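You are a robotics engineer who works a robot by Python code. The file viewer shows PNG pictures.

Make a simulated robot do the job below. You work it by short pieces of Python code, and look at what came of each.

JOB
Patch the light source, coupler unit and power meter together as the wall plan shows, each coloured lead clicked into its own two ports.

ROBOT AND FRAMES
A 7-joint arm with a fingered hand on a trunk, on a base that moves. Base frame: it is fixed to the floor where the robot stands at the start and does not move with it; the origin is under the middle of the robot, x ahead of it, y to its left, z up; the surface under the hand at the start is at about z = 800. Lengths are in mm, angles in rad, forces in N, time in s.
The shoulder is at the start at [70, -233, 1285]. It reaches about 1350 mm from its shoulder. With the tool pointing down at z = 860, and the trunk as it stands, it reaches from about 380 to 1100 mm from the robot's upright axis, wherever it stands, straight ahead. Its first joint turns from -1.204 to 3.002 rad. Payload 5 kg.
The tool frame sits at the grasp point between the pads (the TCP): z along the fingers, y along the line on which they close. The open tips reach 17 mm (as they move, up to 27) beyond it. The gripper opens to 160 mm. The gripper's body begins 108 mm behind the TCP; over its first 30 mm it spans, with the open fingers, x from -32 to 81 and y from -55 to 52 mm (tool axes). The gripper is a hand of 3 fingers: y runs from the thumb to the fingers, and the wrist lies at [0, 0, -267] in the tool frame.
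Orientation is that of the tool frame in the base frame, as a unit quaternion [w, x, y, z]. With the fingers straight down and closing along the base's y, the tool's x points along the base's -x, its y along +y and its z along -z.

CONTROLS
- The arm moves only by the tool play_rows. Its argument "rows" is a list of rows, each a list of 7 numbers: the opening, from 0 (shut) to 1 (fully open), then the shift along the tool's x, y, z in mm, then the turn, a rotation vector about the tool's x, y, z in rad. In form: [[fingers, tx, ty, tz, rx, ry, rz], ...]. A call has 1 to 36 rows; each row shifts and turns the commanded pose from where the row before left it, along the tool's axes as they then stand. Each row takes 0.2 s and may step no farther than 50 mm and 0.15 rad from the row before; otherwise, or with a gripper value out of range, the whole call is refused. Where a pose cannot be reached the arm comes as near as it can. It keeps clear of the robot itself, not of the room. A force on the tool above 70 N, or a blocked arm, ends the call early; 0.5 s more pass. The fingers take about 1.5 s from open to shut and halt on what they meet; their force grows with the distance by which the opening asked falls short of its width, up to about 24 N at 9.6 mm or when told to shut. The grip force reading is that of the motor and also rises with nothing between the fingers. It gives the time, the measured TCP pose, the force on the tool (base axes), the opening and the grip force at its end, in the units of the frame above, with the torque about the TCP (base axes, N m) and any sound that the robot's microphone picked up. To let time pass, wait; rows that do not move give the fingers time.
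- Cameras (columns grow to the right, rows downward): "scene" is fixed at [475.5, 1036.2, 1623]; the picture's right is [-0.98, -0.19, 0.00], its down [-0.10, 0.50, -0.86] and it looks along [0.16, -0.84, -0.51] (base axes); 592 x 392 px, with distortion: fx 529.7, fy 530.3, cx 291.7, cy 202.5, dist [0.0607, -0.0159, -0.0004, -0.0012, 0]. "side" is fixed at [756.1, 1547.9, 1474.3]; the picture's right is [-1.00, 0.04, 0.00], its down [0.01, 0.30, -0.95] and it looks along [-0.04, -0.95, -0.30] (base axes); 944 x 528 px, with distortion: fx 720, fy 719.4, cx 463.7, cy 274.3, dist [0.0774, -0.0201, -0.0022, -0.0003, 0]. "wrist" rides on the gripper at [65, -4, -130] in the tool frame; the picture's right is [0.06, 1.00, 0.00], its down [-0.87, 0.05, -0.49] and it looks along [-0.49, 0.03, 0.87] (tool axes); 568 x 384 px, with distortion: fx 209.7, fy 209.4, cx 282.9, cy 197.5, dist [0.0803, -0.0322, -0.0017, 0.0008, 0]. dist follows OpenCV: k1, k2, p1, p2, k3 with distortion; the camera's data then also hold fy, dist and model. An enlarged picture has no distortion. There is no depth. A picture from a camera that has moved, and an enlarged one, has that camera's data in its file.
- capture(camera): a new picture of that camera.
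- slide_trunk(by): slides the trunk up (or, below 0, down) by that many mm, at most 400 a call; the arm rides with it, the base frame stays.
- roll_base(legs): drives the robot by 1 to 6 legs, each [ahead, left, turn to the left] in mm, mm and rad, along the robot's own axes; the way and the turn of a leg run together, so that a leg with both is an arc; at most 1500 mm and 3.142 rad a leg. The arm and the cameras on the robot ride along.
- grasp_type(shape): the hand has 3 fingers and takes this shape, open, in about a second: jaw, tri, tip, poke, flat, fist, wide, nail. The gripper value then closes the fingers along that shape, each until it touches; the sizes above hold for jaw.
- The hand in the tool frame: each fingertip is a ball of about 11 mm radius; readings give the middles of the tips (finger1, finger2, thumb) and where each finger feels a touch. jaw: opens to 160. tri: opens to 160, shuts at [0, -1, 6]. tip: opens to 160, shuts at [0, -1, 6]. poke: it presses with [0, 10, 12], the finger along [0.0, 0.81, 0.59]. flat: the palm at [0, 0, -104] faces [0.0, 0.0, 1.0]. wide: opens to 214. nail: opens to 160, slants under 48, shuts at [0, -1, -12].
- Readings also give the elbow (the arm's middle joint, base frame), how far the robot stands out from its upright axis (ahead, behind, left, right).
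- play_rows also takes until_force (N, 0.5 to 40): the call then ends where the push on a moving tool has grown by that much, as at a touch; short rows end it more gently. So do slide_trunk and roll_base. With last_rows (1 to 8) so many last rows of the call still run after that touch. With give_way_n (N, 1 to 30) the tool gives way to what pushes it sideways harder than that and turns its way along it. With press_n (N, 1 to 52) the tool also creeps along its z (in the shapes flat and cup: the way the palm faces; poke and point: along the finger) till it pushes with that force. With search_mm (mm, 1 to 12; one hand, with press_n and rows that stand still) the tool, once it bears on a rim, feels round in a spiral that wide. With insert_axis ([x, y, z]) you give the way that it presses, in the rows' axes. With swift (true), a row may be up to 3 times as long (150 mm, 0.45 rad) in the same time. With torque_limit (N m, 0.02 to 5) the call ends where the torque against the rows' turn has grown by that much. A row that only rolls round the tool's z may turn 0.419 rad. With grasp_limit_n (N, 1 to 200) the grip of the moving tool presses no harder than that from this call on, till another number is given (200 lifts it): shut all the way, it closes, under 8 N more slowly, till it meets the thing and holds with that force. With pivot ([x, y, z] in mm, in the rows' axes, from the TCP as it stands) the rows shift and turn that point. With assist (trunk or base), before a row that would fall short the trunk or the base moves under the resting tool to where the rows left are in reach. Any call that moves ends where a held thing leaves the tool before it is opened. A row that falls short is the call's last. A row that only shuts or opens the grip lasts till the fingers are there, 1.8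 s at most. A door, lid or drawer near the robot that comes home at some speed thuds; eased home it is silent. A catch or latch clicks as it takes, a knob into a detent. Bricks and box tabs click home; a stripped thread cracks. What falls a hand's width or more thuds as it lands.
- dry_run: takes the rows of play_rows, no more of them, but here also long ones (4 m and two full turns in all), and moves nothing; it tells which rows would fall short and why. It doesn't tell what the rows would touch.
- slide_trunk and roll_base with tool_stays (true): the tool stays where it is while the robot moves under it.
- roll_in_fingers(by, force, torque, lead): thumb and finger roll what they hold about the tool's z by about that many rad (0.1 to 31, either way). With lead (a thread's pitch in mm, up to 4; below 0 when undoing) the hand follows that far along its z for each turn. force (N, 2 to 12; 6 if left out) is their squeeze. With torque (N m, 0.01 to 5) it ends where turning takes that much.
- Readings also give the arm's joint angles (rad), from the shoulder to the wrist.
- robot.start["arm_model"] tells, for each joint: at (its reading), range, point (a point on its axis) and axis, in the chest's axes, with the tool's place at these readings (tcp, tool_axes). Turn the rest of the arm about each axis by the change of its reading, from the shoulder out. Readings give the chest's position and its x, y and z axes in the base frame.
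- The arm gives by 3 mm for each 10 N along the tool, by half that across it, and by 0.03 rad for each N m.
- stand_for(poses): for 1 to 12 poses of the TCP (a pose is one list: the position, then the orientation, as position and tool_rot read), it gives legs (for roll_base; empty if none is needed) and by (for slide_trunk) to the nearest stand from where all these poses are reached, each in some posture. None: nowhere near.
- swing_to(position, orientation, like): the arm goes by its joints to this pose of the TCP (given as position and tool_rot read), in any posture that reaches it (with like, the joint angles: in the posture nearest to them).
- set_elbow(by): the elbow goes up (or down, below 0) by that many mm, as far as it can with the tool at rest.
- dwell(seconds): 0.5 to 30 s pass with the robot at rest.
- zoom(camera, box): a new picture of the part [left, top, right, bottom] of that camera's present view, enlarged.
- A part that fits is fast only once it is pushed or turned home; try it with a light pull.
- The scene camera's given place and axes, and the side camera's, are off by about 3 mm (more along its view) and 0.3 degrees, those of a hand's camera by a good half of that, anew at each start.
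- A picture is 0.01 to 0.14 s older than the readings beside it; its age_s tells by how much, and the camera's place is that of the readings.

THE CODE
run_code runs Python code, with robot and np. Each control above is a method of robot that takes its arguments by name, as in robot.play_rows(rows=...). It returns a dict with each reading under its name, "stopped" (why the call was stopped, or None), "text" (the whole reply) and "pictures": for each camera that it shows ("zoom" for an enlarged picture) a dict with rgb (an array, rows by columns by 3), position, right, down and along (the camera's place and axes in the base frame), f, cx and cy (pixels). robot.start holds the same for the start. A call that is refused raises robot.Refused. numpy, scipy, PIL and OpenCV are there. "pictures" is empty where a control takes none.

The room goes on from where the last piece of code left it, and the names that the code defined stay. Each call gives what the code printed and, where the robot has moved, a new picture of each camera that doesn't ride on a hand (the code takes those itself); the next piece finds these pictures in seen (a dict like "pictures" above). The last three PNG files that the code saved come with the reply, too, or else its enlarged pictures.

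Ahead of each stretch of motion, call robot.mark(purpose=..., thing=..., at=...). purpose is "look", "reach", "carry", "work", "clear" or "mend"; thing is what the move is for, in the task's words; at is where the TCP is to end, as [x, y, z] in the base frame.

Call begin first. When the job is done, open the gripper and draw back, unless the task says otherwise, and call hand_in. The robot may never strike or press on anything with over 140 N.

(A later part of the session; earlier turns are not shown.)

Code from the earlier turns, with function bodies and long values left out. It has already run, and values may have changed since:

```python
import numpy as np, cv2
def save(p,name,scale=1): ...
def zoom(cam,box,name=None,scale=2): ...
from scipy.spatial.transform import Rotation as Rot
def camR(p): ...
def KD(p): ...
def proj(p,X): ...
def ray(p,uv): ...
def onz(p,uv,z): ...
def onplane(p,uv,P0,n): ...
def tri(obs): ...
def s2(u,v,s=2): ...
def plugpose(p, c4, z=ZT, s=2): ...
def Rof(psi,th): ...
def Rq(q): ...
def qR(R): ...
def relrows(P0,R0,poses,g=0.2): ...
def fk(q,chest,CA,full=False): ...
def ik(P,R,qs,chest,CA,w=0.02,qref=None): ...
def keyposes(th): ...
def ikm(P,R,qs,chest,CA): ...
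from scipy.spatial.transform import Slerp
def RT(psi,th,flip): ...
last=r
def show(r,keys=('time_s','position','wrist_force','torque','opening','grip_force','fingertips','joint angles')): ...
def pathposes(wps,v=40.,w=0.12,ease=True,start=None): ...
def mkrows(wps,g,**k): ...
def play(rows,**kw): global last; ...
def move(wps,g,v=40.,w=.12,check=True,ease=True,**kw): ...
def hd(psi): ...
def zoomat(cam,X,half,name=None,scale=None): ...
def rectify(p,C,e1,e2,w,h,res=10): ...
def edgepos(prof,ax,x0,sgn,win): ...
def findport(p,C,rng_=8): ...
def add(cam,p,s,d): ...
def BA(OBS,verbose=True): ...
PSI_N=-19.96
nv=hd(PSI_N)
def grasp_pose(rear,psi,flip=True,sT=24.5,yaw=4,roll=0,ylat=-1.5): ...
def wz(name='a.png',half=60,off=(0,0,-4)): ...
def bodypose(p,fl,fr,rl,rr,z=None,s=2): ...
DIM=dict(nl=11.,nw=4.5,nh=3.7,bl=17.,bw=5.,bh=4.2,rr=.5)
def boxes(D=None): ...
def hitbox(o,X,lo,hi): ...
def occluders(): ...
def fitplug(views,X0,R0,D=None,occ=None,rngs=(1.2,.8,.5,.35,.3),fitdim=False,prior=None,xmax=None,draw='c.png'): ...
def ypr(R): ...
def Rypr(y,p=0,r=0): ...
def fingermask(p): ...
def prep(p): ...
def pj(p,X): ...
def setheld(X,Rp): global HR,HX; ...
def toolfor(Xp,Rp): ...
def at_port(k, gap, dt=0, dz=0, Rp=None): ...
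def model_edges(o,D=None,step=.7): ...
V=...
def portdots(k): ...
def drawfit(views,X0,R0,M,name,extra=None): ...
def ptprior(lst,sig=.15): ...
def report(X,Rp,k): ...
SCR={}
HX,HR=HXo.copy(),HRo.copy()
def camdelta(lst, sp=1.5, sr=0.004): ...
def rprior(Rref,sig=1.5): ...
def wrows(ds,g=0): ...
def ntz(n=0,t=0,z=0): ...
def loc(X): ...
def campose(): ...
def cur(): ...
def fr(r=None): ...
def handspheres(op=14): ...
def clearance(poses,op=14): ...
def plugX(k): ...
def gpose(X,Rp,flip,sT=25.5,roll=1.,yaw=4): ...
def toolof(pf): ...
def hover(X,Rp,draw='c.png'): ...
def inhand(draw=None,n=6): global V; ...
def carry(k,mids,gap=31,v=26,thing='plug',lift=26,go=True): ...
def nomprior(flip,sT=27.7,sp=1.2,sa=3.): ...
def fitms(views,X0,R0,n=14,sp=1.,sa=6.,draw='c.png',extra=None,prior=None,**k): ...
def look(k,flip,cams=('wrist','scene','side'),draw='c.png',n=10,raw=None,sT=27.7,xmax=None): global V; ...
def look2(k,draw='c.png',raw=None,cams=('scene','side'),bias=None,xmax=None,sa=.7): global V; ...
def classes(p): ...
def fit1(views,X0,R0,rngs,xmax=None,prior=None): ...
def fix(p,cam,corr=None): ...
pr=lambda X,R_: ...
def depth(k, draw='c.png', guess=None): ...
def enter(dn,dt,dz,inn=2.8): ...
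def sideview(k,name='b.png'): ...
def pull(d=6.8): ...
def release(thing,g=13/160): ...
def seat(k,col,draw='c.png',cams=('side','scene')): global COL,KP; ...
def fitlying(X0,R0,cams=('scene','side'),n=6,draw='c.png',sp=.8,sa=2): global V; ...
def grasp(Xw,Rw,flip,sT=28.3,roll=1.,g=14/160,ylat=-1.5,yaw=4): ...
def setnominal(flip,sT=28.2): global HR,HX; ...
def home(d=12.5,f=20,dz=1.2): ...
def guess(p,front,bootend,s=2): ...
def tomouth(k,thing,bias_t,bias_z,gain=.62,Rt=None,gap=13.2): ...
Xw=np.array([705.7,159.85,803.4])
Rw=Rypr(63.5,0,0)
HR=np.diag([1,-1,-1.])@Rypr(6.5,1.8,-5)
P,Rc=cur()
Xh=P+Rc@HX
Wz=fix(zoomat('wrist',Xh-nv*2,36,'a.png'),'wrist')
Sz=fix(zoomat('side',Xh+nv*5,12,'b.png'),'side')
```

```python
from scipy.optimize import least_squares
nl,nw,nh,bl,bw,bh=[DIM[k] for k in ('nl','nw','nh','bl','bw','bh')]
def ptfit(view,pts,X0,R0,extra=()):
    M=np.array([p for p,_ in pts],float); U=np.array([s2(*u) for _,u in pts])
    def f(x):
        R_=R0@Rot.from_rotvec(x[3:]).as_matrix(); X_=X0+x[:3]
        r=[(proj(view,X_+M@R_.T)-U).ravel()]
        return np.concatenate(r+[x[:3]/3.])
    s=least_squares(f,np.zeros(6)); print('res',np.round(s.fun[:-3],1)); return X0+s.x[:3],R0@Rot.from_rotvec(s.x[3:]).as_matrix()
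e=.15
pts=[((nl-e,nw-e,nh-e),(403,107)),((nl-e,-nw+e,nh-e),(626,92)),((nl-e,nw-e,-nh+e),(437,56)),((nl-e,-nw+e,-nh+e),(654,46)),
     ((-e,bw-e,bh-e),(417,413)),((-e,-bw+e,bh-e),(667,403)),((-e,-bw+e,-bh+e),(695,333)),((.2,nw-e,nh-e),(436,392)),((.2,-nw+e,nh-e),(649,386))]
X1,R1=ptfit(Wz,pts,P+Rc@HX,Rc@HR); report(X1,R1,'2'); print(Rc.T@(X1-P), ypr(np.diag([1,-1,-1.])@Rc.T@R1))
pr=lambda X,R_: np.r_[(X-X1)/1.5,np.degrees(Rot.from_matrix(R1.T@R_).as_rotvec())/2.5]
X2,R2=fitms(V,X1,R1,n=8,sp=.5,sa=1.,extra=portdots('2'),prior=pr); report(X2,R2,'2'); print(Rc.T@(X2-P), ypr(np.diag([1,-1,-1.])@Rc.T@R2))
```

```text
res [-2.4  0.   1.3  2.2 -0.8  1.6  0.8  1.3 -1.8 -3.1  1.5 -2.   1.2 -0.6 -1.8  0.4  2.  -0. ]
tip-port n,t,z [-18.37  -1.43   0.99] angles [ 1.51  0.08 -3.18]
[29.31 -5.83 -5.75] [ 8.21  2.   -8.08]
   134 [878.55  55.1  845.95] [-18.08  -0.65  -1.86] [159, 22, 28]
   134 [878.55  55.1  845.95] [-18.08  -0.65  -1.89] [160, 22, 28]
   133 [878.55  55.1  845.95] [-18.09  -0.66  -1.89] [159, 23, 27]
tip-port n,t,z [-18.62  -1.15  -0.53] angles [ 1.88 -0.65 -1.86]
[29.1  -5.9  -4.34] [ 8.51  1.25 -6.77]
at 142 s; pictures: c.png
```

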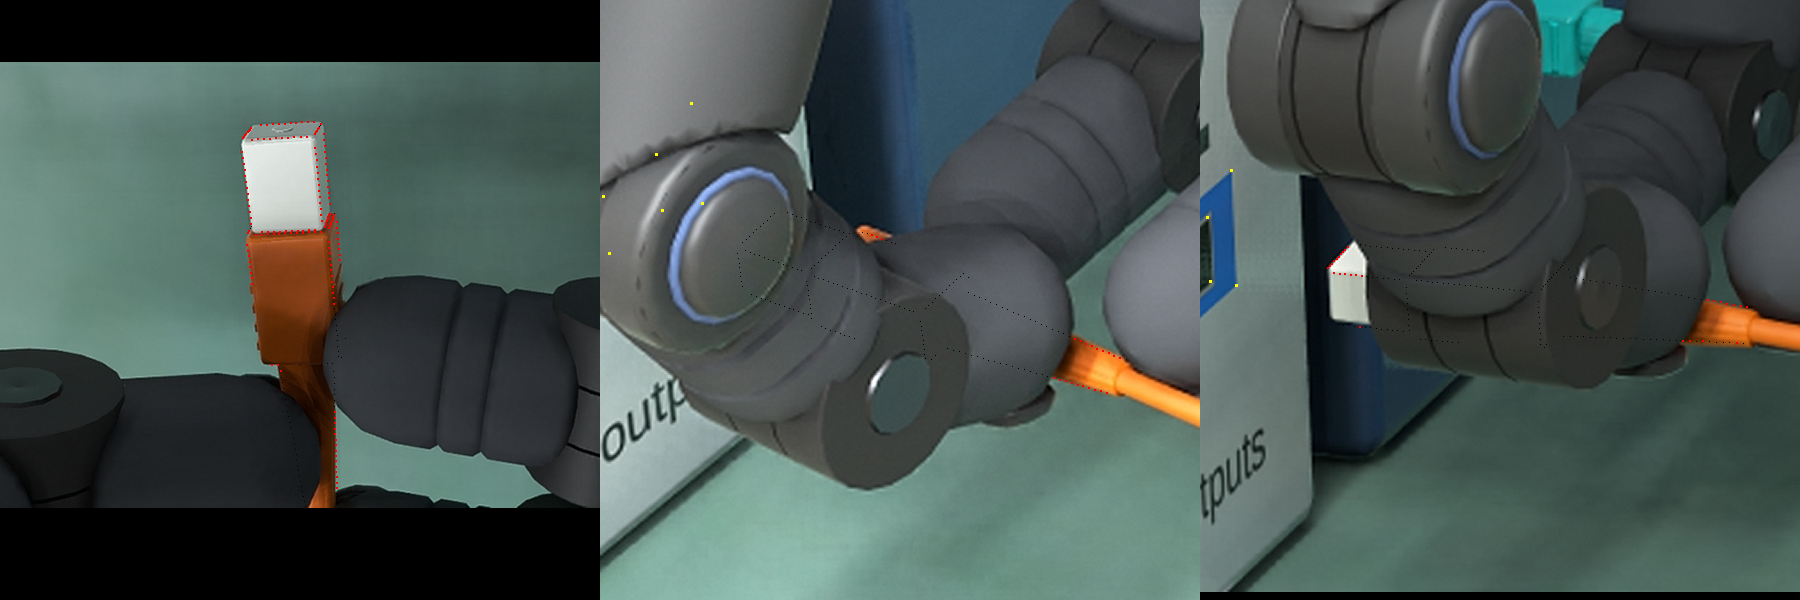

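```python
setheld(X2,R2)
Xf,Rf=look2('2',bias=ntz(.5,-1.3,-.5),sa=1.5)
W=robot.capture(camera='wrist')['pictures']['wrist']
for k in ('lFL','lFR','cFL'): print(k,proj(W,SCR[k]))
Wl1=zoomat('wrist',SCR['lFL'],50,'a.png'); Wl2=zoomat('wrist',SCR['lFR'],50,'b.png')
print(proj(Wl1,SCR['lFL'])*2,proj(Wl2,SCR['lFR'])*2,proj(Wl2,SCR['cFL'])*2)
```

```text
by the arm: tip-port n,t,z [-18.12  -2.45  -1.03] angles [ 1.88 -0.65 -1.86]
   49 [878.14  53.82 845.75] [-18.78   0.24  -3.49] [29, 47]
   49 [878.14  53.83 845.75] [-18.78   0.22  -3.55] [29, 47]
   48 [878.14  53.84 845.76] [-18.75   0.25  -3.52] [29, 47]
tip-port n,t,z [-18.56  -2.63  -0.57] angles [ 1.18  0.24 -3.49]
lFL [[ 1.62 80.38]]
lFR [[332.54  59.27]]
cFL [[477.4   47.52]]
[[ 61.59 387.96]] [[568.17 375.41]] [[2166.11  279.06]]
at 142 s; pictures: c.png, a.png, b.png
```

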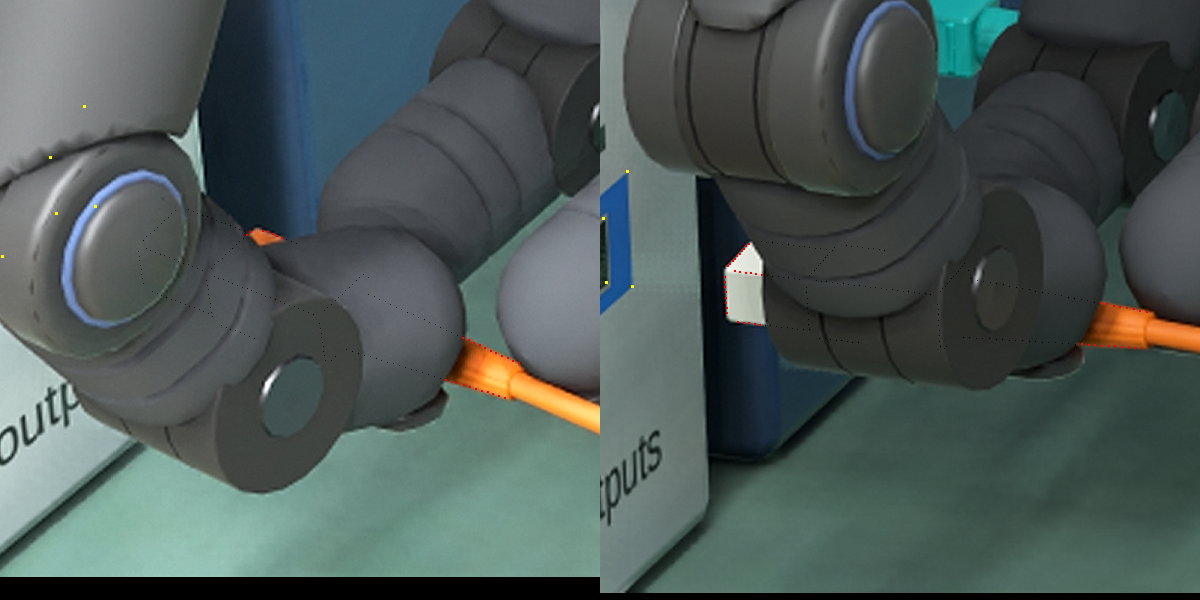

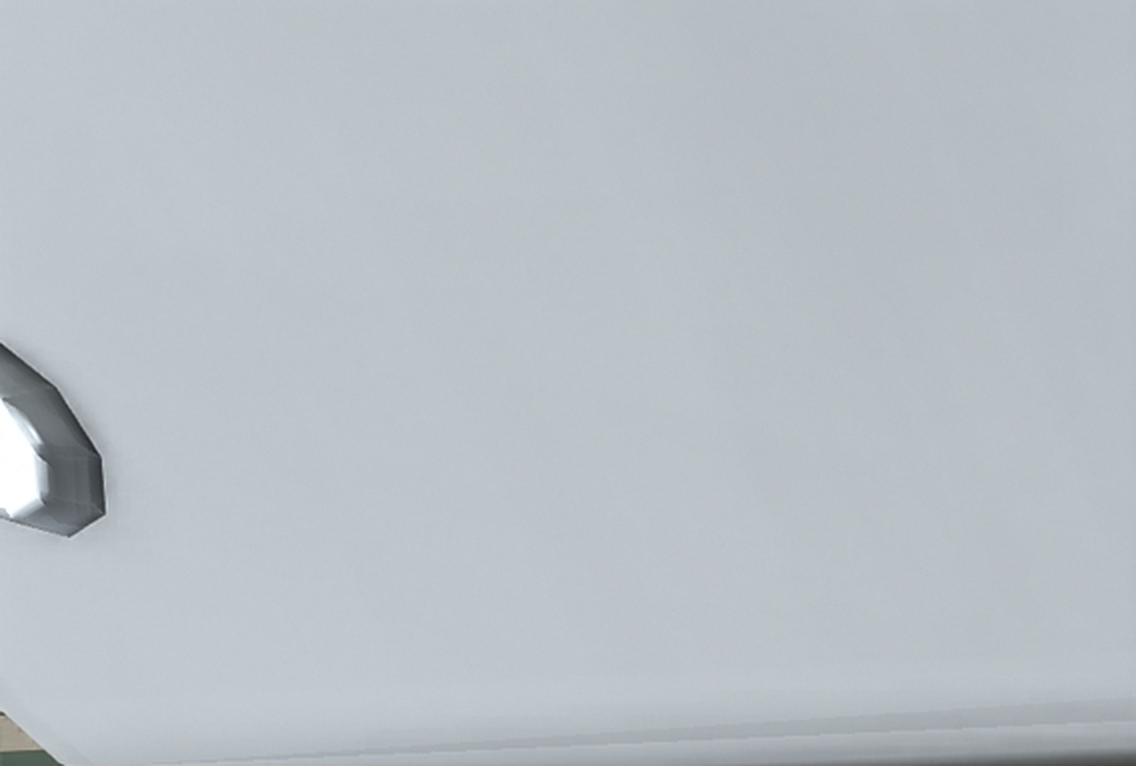

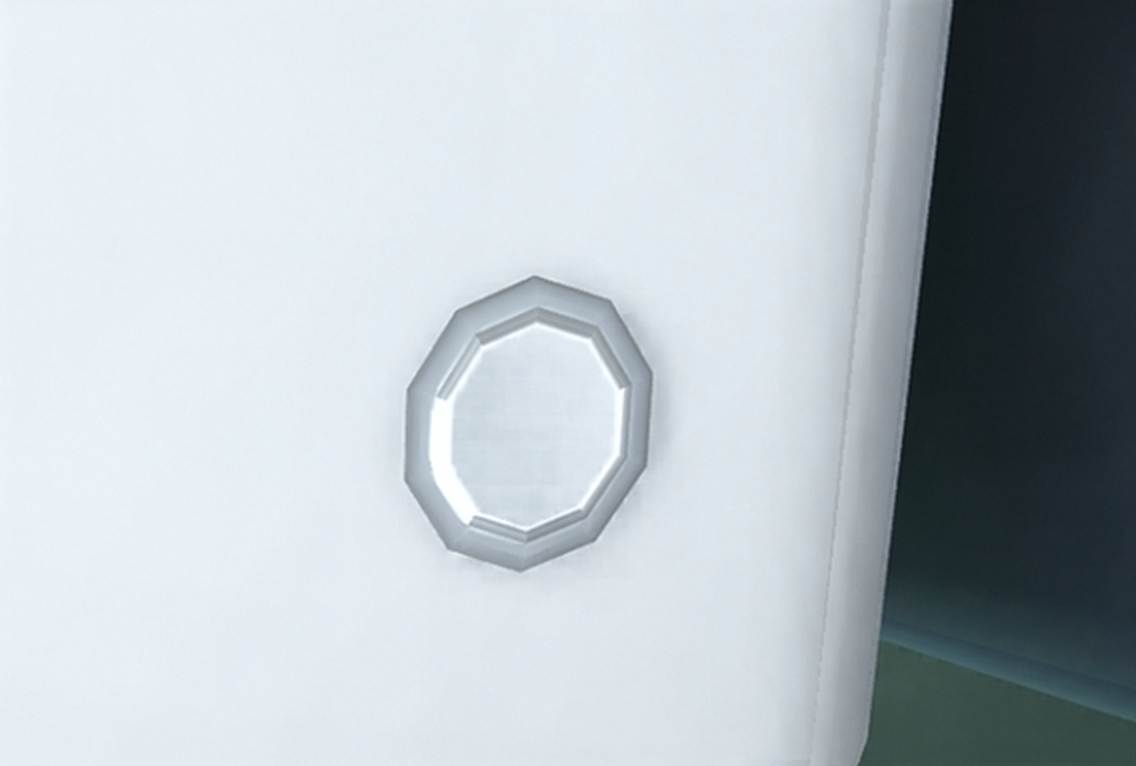

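```python
tomouth('2','second orange lead plug',bias_t=1.3,bias_z=.35,gain=.75,Rt=Rypr(PSI_N+.3,.0,0))
Xf,Rf=look2('2',bias=ntz(.3,-1.3,-.3),sa=1.5)
Wl2=zoomat('wrist',SCR['lFR'],50,'b.png'); print(proj(Wl2,SCR['lFR'])*2, Wl2['f']*2/((SCR['lFR']-Wl2['position'])@Wl2['along']))
```

```text
stopped: None | time_s: 143.8 | position: [866.1, 61.4, 841.0] | wrist_force: [0.0, -0.4, 0.1] | torque: [0.02, 0.04, 0.03] | opening: 0.1 | grip_force: 14.5 | fingertips: [[15.4, 9.0, -12.0], [-15.4, 8.7, -11.8], [0.2, -12.0, -12.4]] | joint angles: [1.642, 0.223, -1.887, 1.368, -1.173, 0.147, -1.491]
   > touch: [[14.5, 2.1, -4.8], [-11.8, 2.2, -3.9], [3.9, -3.6, -5.7]]
   > joints allow a turn about the tool's z of: [4.538, -1.92]
   err [-0.44  1.48 -1.12] [-0.1  -0.22  0.36] rows 6
   force n,t,z [ 0.14 -0.38  0.1 ] tcp-port (camera) [-43.86   0.69  -4.84] (reading) [-43.32   0.17  -5.36]
by the arm: tip-port n,t,z [-2.99  0.94 -1.12] angles [ 0.66  0.24 -0.02]
   46 [894.05  51.41 845.59] [-19.09   1.54  -1.49] [27, 46]
   45 [894.06  51.3  845.55] [-19.15   1.53  -1.38] [26, 45]
   45 [894.06  51.29 845.55] [-19.16   1.52  -1.33] [26, 45]
tip-port n,t,z [-2.8   0.48 -0.47] angles [ 0.87  1.54 -1.49]
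[[569.83 378.2 ]] 39.71519939686833
at 144 s; pictures: scene, side, c.png, b.png
```

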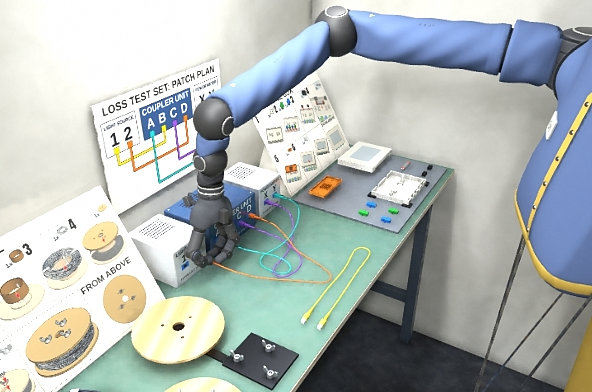

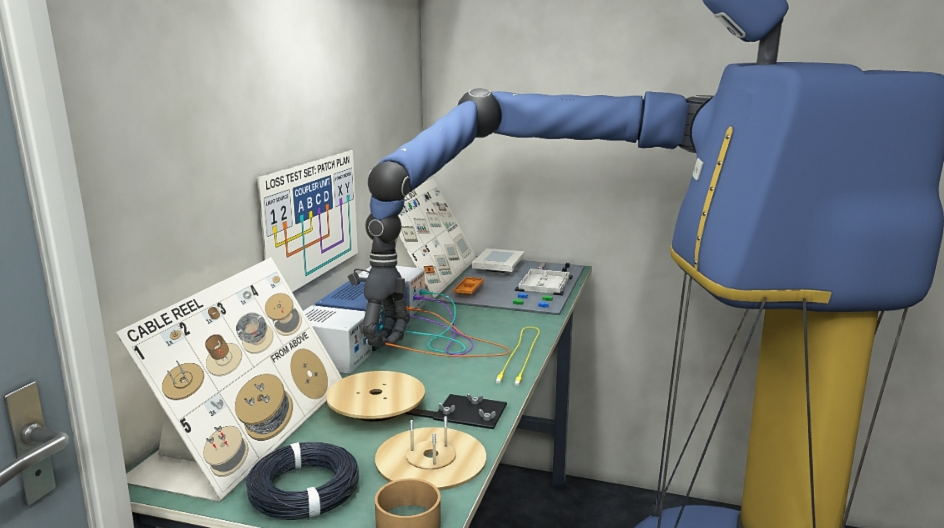

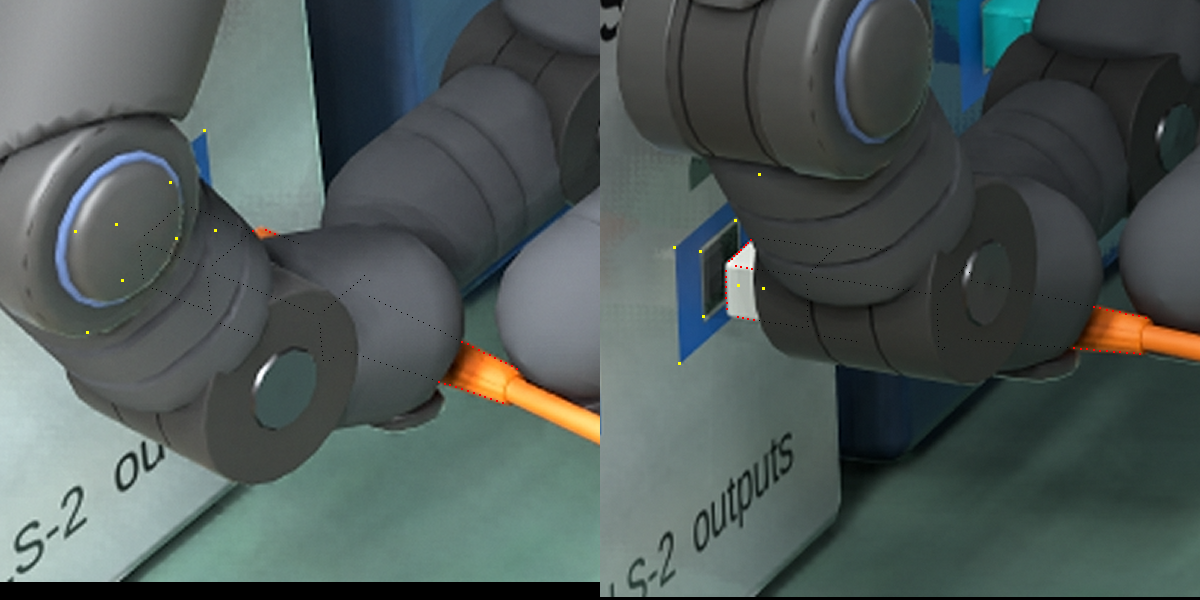

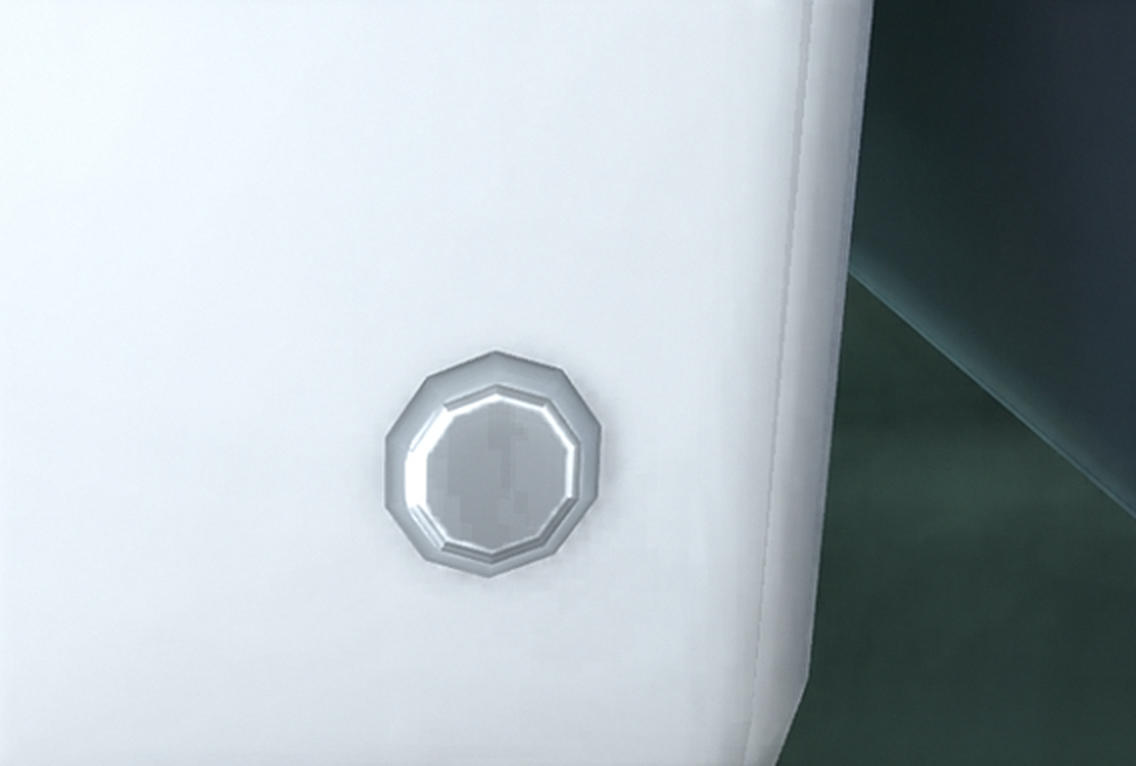

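```python
ok=enter(-2.8,0.05,-.3); print('entered',ok)
if ok:
    sn=home(13.5,dz=.8); print('snap',sn)
sideview('2')
```

```text
stopped: None | time_s: 145.5 | position: [871.1, 58.8, 841.7] | wrist_force: [-2.5, 0.8, 0.0] | torque: [-0.02, 0.01, 0.02] | opening: 0.1 | grip_force: 12.9 | fingertips: [[15.5, 8.9, -12.3], [-15.4, 8.7, -11.8], [0.2, -12.0, -12.4]] | joint angles: [1.642, 0.223, -1.887, 1.358, -1.173, 0.15, -1.499]
   > touch: [[13.2, 0.5, -5.6], [-11.6, 1.3, -3.6], [3.8, -3.8, -4.8]]
   > joints allow a turn about the tool's z of: [4.538, -1.92]
   force n,t,z [-2.62 -0.1   0.  ] tcp-port (camera) [-38.65   0.63  -4.92] (reading) [-37.73  -0.57  -4.66]
entered True
stopped: None | time_s: 147.8 | position: [880.9, 57.1, 843.6] | wrist_force: [-13.3, 3.3, -2.5] | torque: [-0.02, 0.0, 0.0] | opening: 0.1 | grip_force: 17.0 | fingertips: [[15.4, 9.4, -11.3], [-15.3, 9.4, -10.6], [0.2, -12.0, -12.4]] | joint angles: [1.641, 0.216, -1.89, 1.323, -1.175, 0.168, -1.518]
   > touch: [[13.7, 2.4, -5.9], [-11.9, 2.3, -3.6], [4.1, -4.0, -3.9]]
   > joints allow a turn about the tool's z of: [4.538, -1.745]
   > heard: snap
   force n,t,z [-13.63  -1.44  -2.5 ] tcp-port (camera) [-29.51   2.09  -1.97] (reading) [-27.94   1.18  -2.76]
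snap True
boot end for gaps 0,5,10: [[721.0, 373.0], [761.0, 378.0], [800.0, 383.0]]
at 148 s; pictures: scene, side, b.png
```

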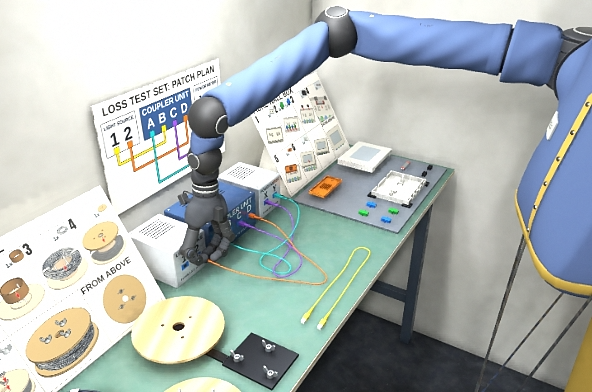

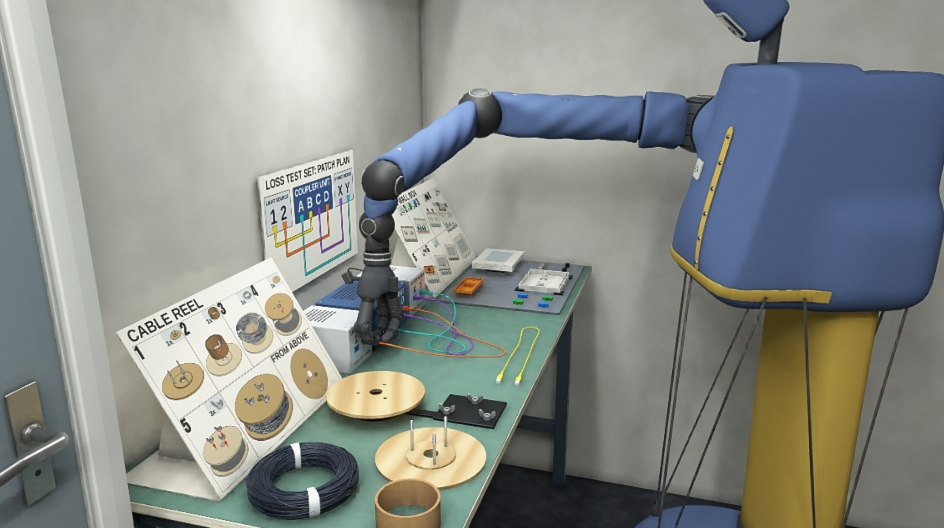

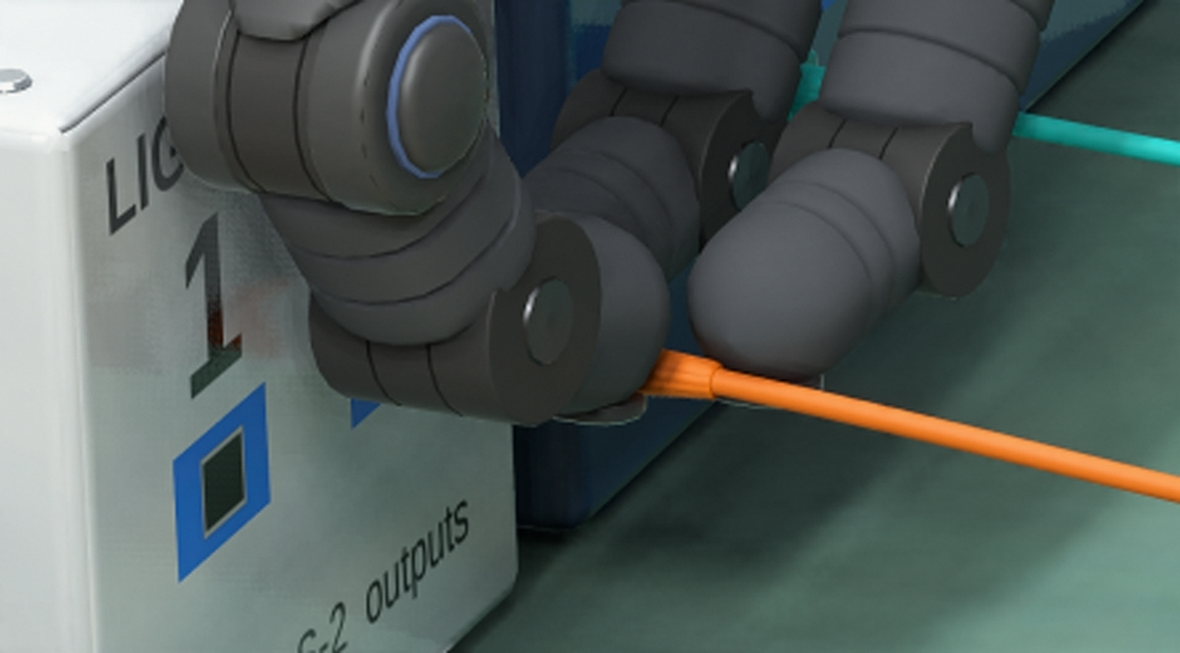

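```python
F=-np.array(last['wrist_force'])@nv; f=pull(.37*(F+7.0)); print('pull force',f)
sideview('2','a.png')
if f>2.8:
    release('second orange lead plug'); seat('2','orange')
```

```text
stopped: None | time_s: 149.1 | position: [879.9, 55.9, 842.4] | wrist_force: [6.0, -1.0, 1.4] | torque: [0.01, 0.06, 0.06] | opening: 0.1 | grip_force: 17.2 | fingertips: [[15.8, 9.6, -11.3], [-15.3, 9.4, -10.6], [0.2, -12.0, -12.4]] | joint angles: [1.642, 0.22, -1.887, 1.335, -1.175, 0.157, -1.508]
   > mean force: [6.63, -0.95, 0.33]
   > touch: [[14.1, 0.9, -5.4], [-11.8, 2.0, -2.4], [4.2, -4.2, -4.8]]
   > joints allow a turn about the tool's z of: [4.538, -1.92]
   force n,t,z [5.98 1.11 1.4 ] tcp-port (camera) [-29.96  -0.36  -2.49] (reading) [-28.47  -0.29  -3.96]
pull force 5.980951032064123
boot end for gaps 0,5,10: [[721.0, 373.0], [761.0, 378.0], [800.0, 383.0]]
stopped: None | time_s: 152.7 | position: [860.9, 64.3, 888.0] | wrist_force: [0.0, 0.5, 0.5] | torque: [-0.01, 0.0, -0.05] | opening: 12.8 | grip_force: 0.0 | fingertips: [[15.7, 17.9, -12.2], [-14.9, 16.7, -12.3], [0.0, -18.8, -12.7]] | joint angles: [1.686, 0.237, -1.854, 1.408, -1.216, 0.166, -1.459]
   > joints allow a turn about the tool's z of: [4.538, -1.92]
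   force n,t,z [-0.17  0.47  0.5 ] tcp-port (camera) [-49.98   0.06  41.51] (reading) [-49.2    1.12  41.64]
   142 [906.9   46.36 846.38] [-19.75   0.31  -1.36] [138, 136]
   141 [906.88  46.45 846.43] [-19.58   0.43  -1.26] [132, 136]
   139 [906.91  46.38 846.39] [-19.72   0.32  -1.31] [135, 136]
2 body front n,t,z [ 0.16 -0.04  0.02] angles [ 0.21  0.31 -1.36]
at 153 s; pictures: scene, side, a.png, c.png
```

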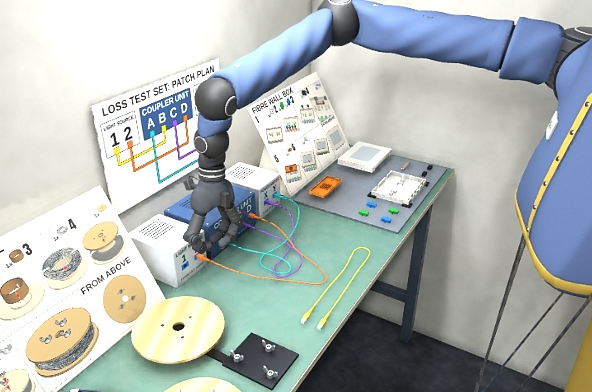

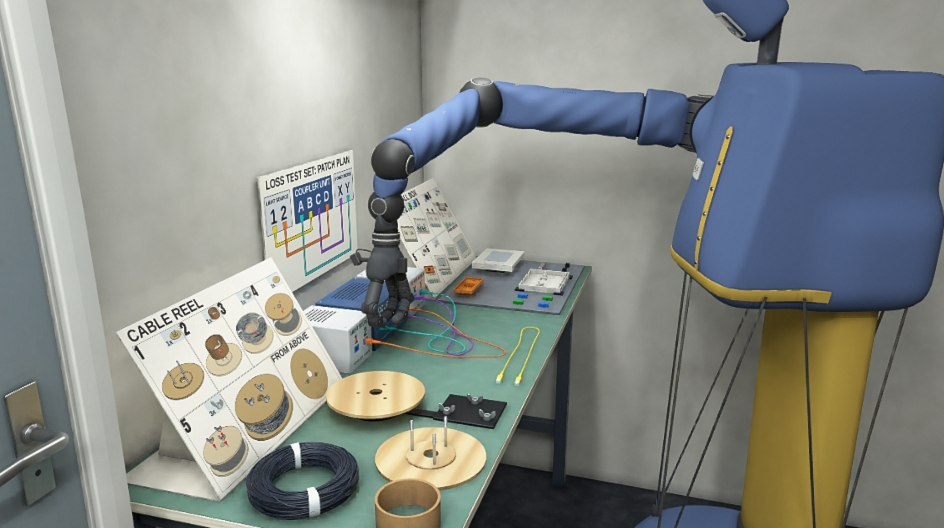

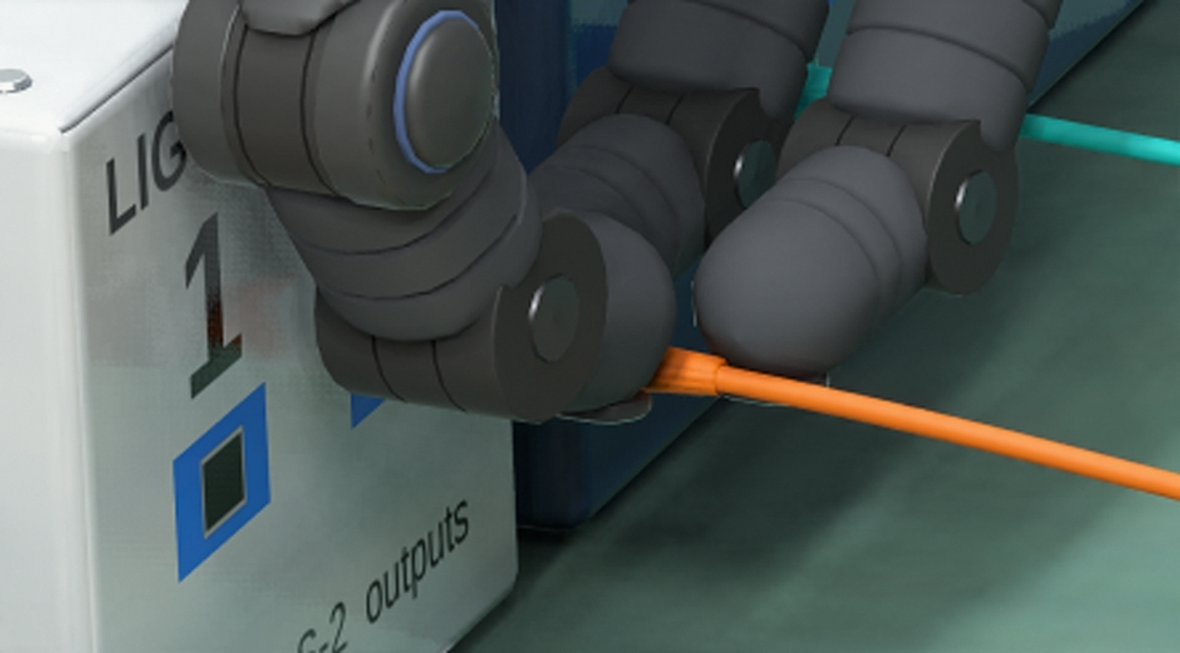

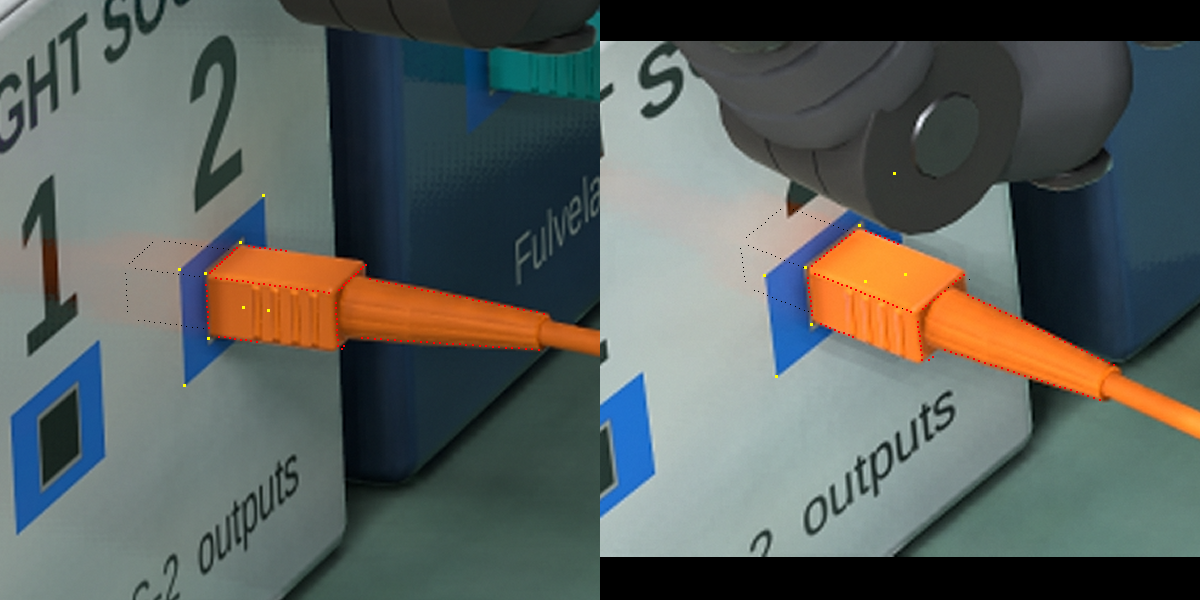

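```python
COL='yellow'; KP='B'
zoomat('scene',np.array([700,40,800.]),110,'a.png')
XY2,RY2=fitlying(*plugX('Y2'),draw='b.png'); XY1,RY1=fitlying(*plugX('Y1')); print(XY1,ypr(RY1),XY2,ypr(RY2))
X,R=XY1,RY1
Pg,Rg=gpose(X,R,True,sT=28.3,roll=1); Pg[2]=800
P,Rc=cur(); sl=Slerp([0,1],Rot.from_matrix([Rc,Rg]))
wps=[(np.array([790,90,895.]),sl(.25).as_matrix()),(np.array([660,132,872.]),sl(.85).as_matrix()),(Pg+[0,0,38],Rg),(Pg+[0,0,13],Rg)]
print(clearance(pathposes(wps),14))
d=robot.dry_run(rows=mkrows(wps,14/160)); print(d['text'])
```

```text
208 [579.72 181.14 803.07] [73.63 -0.42 -0.96] [179, 192]
   208 [579.71 181.12 803.05] [73.61 -0.5  -0.9 ] [184, 194]
   208 [579.71 181.11 803.05] [73.57 -0.47 -0.89] [182, 194]
   201 [618.04 169.64 802.96] [73.5  -0.56 -0.84] [178, 194]
   201 [618.04 169.62 802.96] [73.49 -0.56 -0.71] [178, 194]
   201 [618.04 169.63 802.96] [73.48 -0.61 -0.72] [178, 196]
[618.04 169.64 802.96] [73.5  -0.56 -0.84] [579.72 181.14 803.07] [73.63 -0.42 -0.96]
[ 34.  49.  65.  78.  90.  99. 107. 116. 124. 134. 145. 158. 174. 196. 224. 230. 230.]
every row is in reach
fingertips at the last pose, as now bent (base frame): [[634.0, 150.0, 824.0], [623.0, 122.0, 824.0], [595.0, 148.0, 826.0]]
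at 153 s; pictures: scene, side, a.png, b.png, c.png
```

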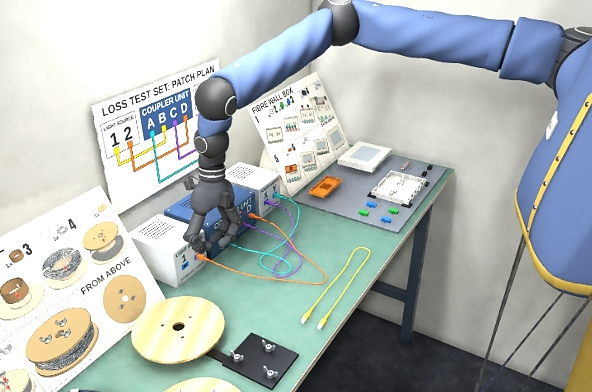

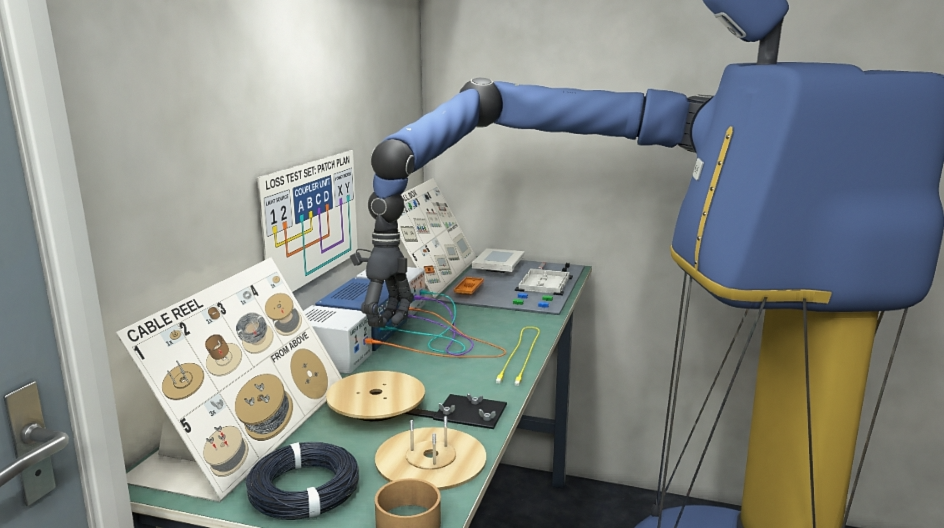

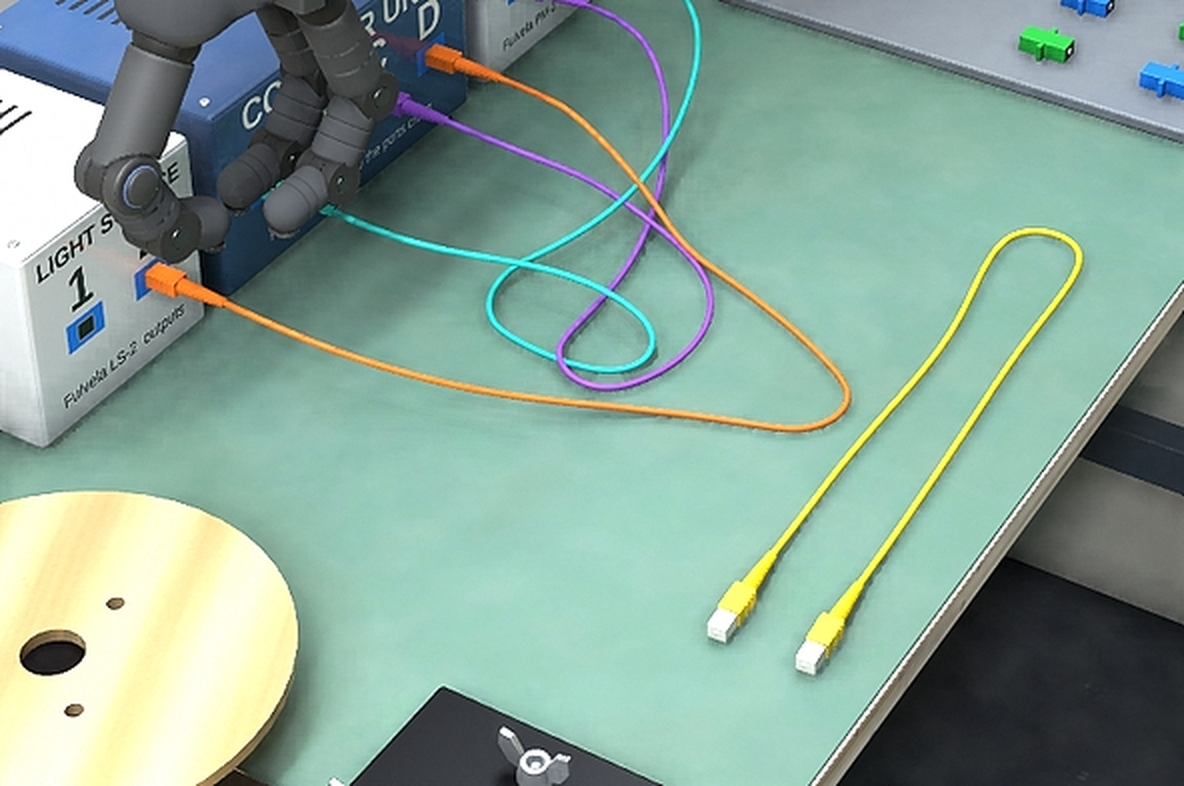

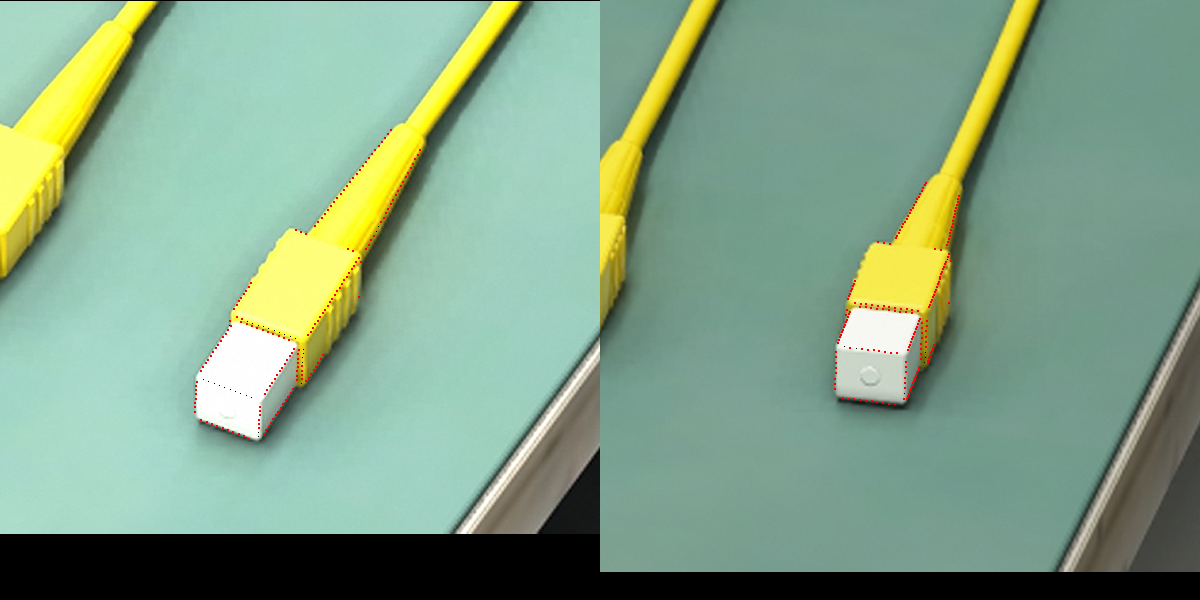

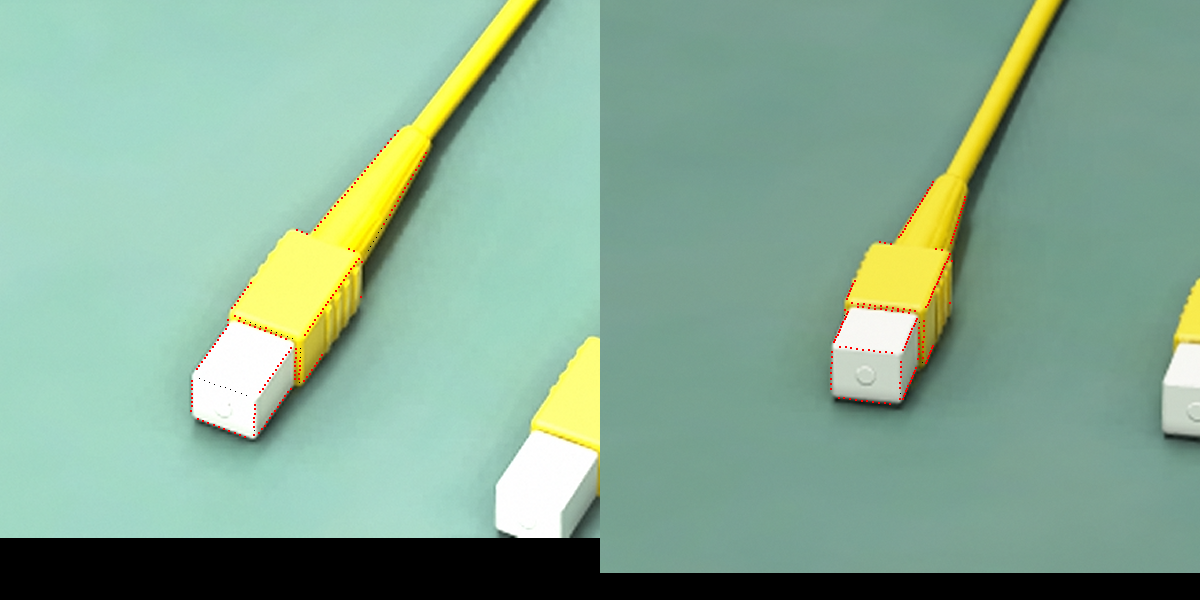

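```python
robot.mark(purpose='reach',thing='yellow lead plug',at=list(map(float,Pg)))
move(wps,14/160)
Xw,Rw=hover(X,R); print(Xw-X,ypr(Rw))
zoomat('side',Pg,30,'b.png')
```

```text
stopped: None | time_s: 156.5 | position: [613.1, 141.4, 815.0] | wrist_force: [0.2, 0.0, 0.1] | torque: [0.0, -0.04, 0.01] | opening: 14.3 | grip_force: 0.0 | fingertips: [[15.7, 17.9, -12.2], [-15.0, 18.6, -11.6], [0.0, -18.8, -12.7]] | joint angles: [1.756, 0.066, -2.04, 1.85, -1.08, 0.066, -2.602]
   > joints allow a turn about the tool's z of: [5.585, -0.524]
   err [ 0.72 -2.07 -0.06] [-0.32 -0.11  0.07] rows 17
   140 [618.04 169.76 803.6 ] [73.49 -2.67  0.83] [206]
   138 [618.01 169.74 803.47] [73.5  -2.67  1.01] [193]
   129 [618.01 169.72 803.38] [73.49 -2.65  0.14] [171]
[-0.01  0.13  0.64] [73.49 -2.67  0.83]
at 156 s; pictures: scene, side, c.png, b.png
```

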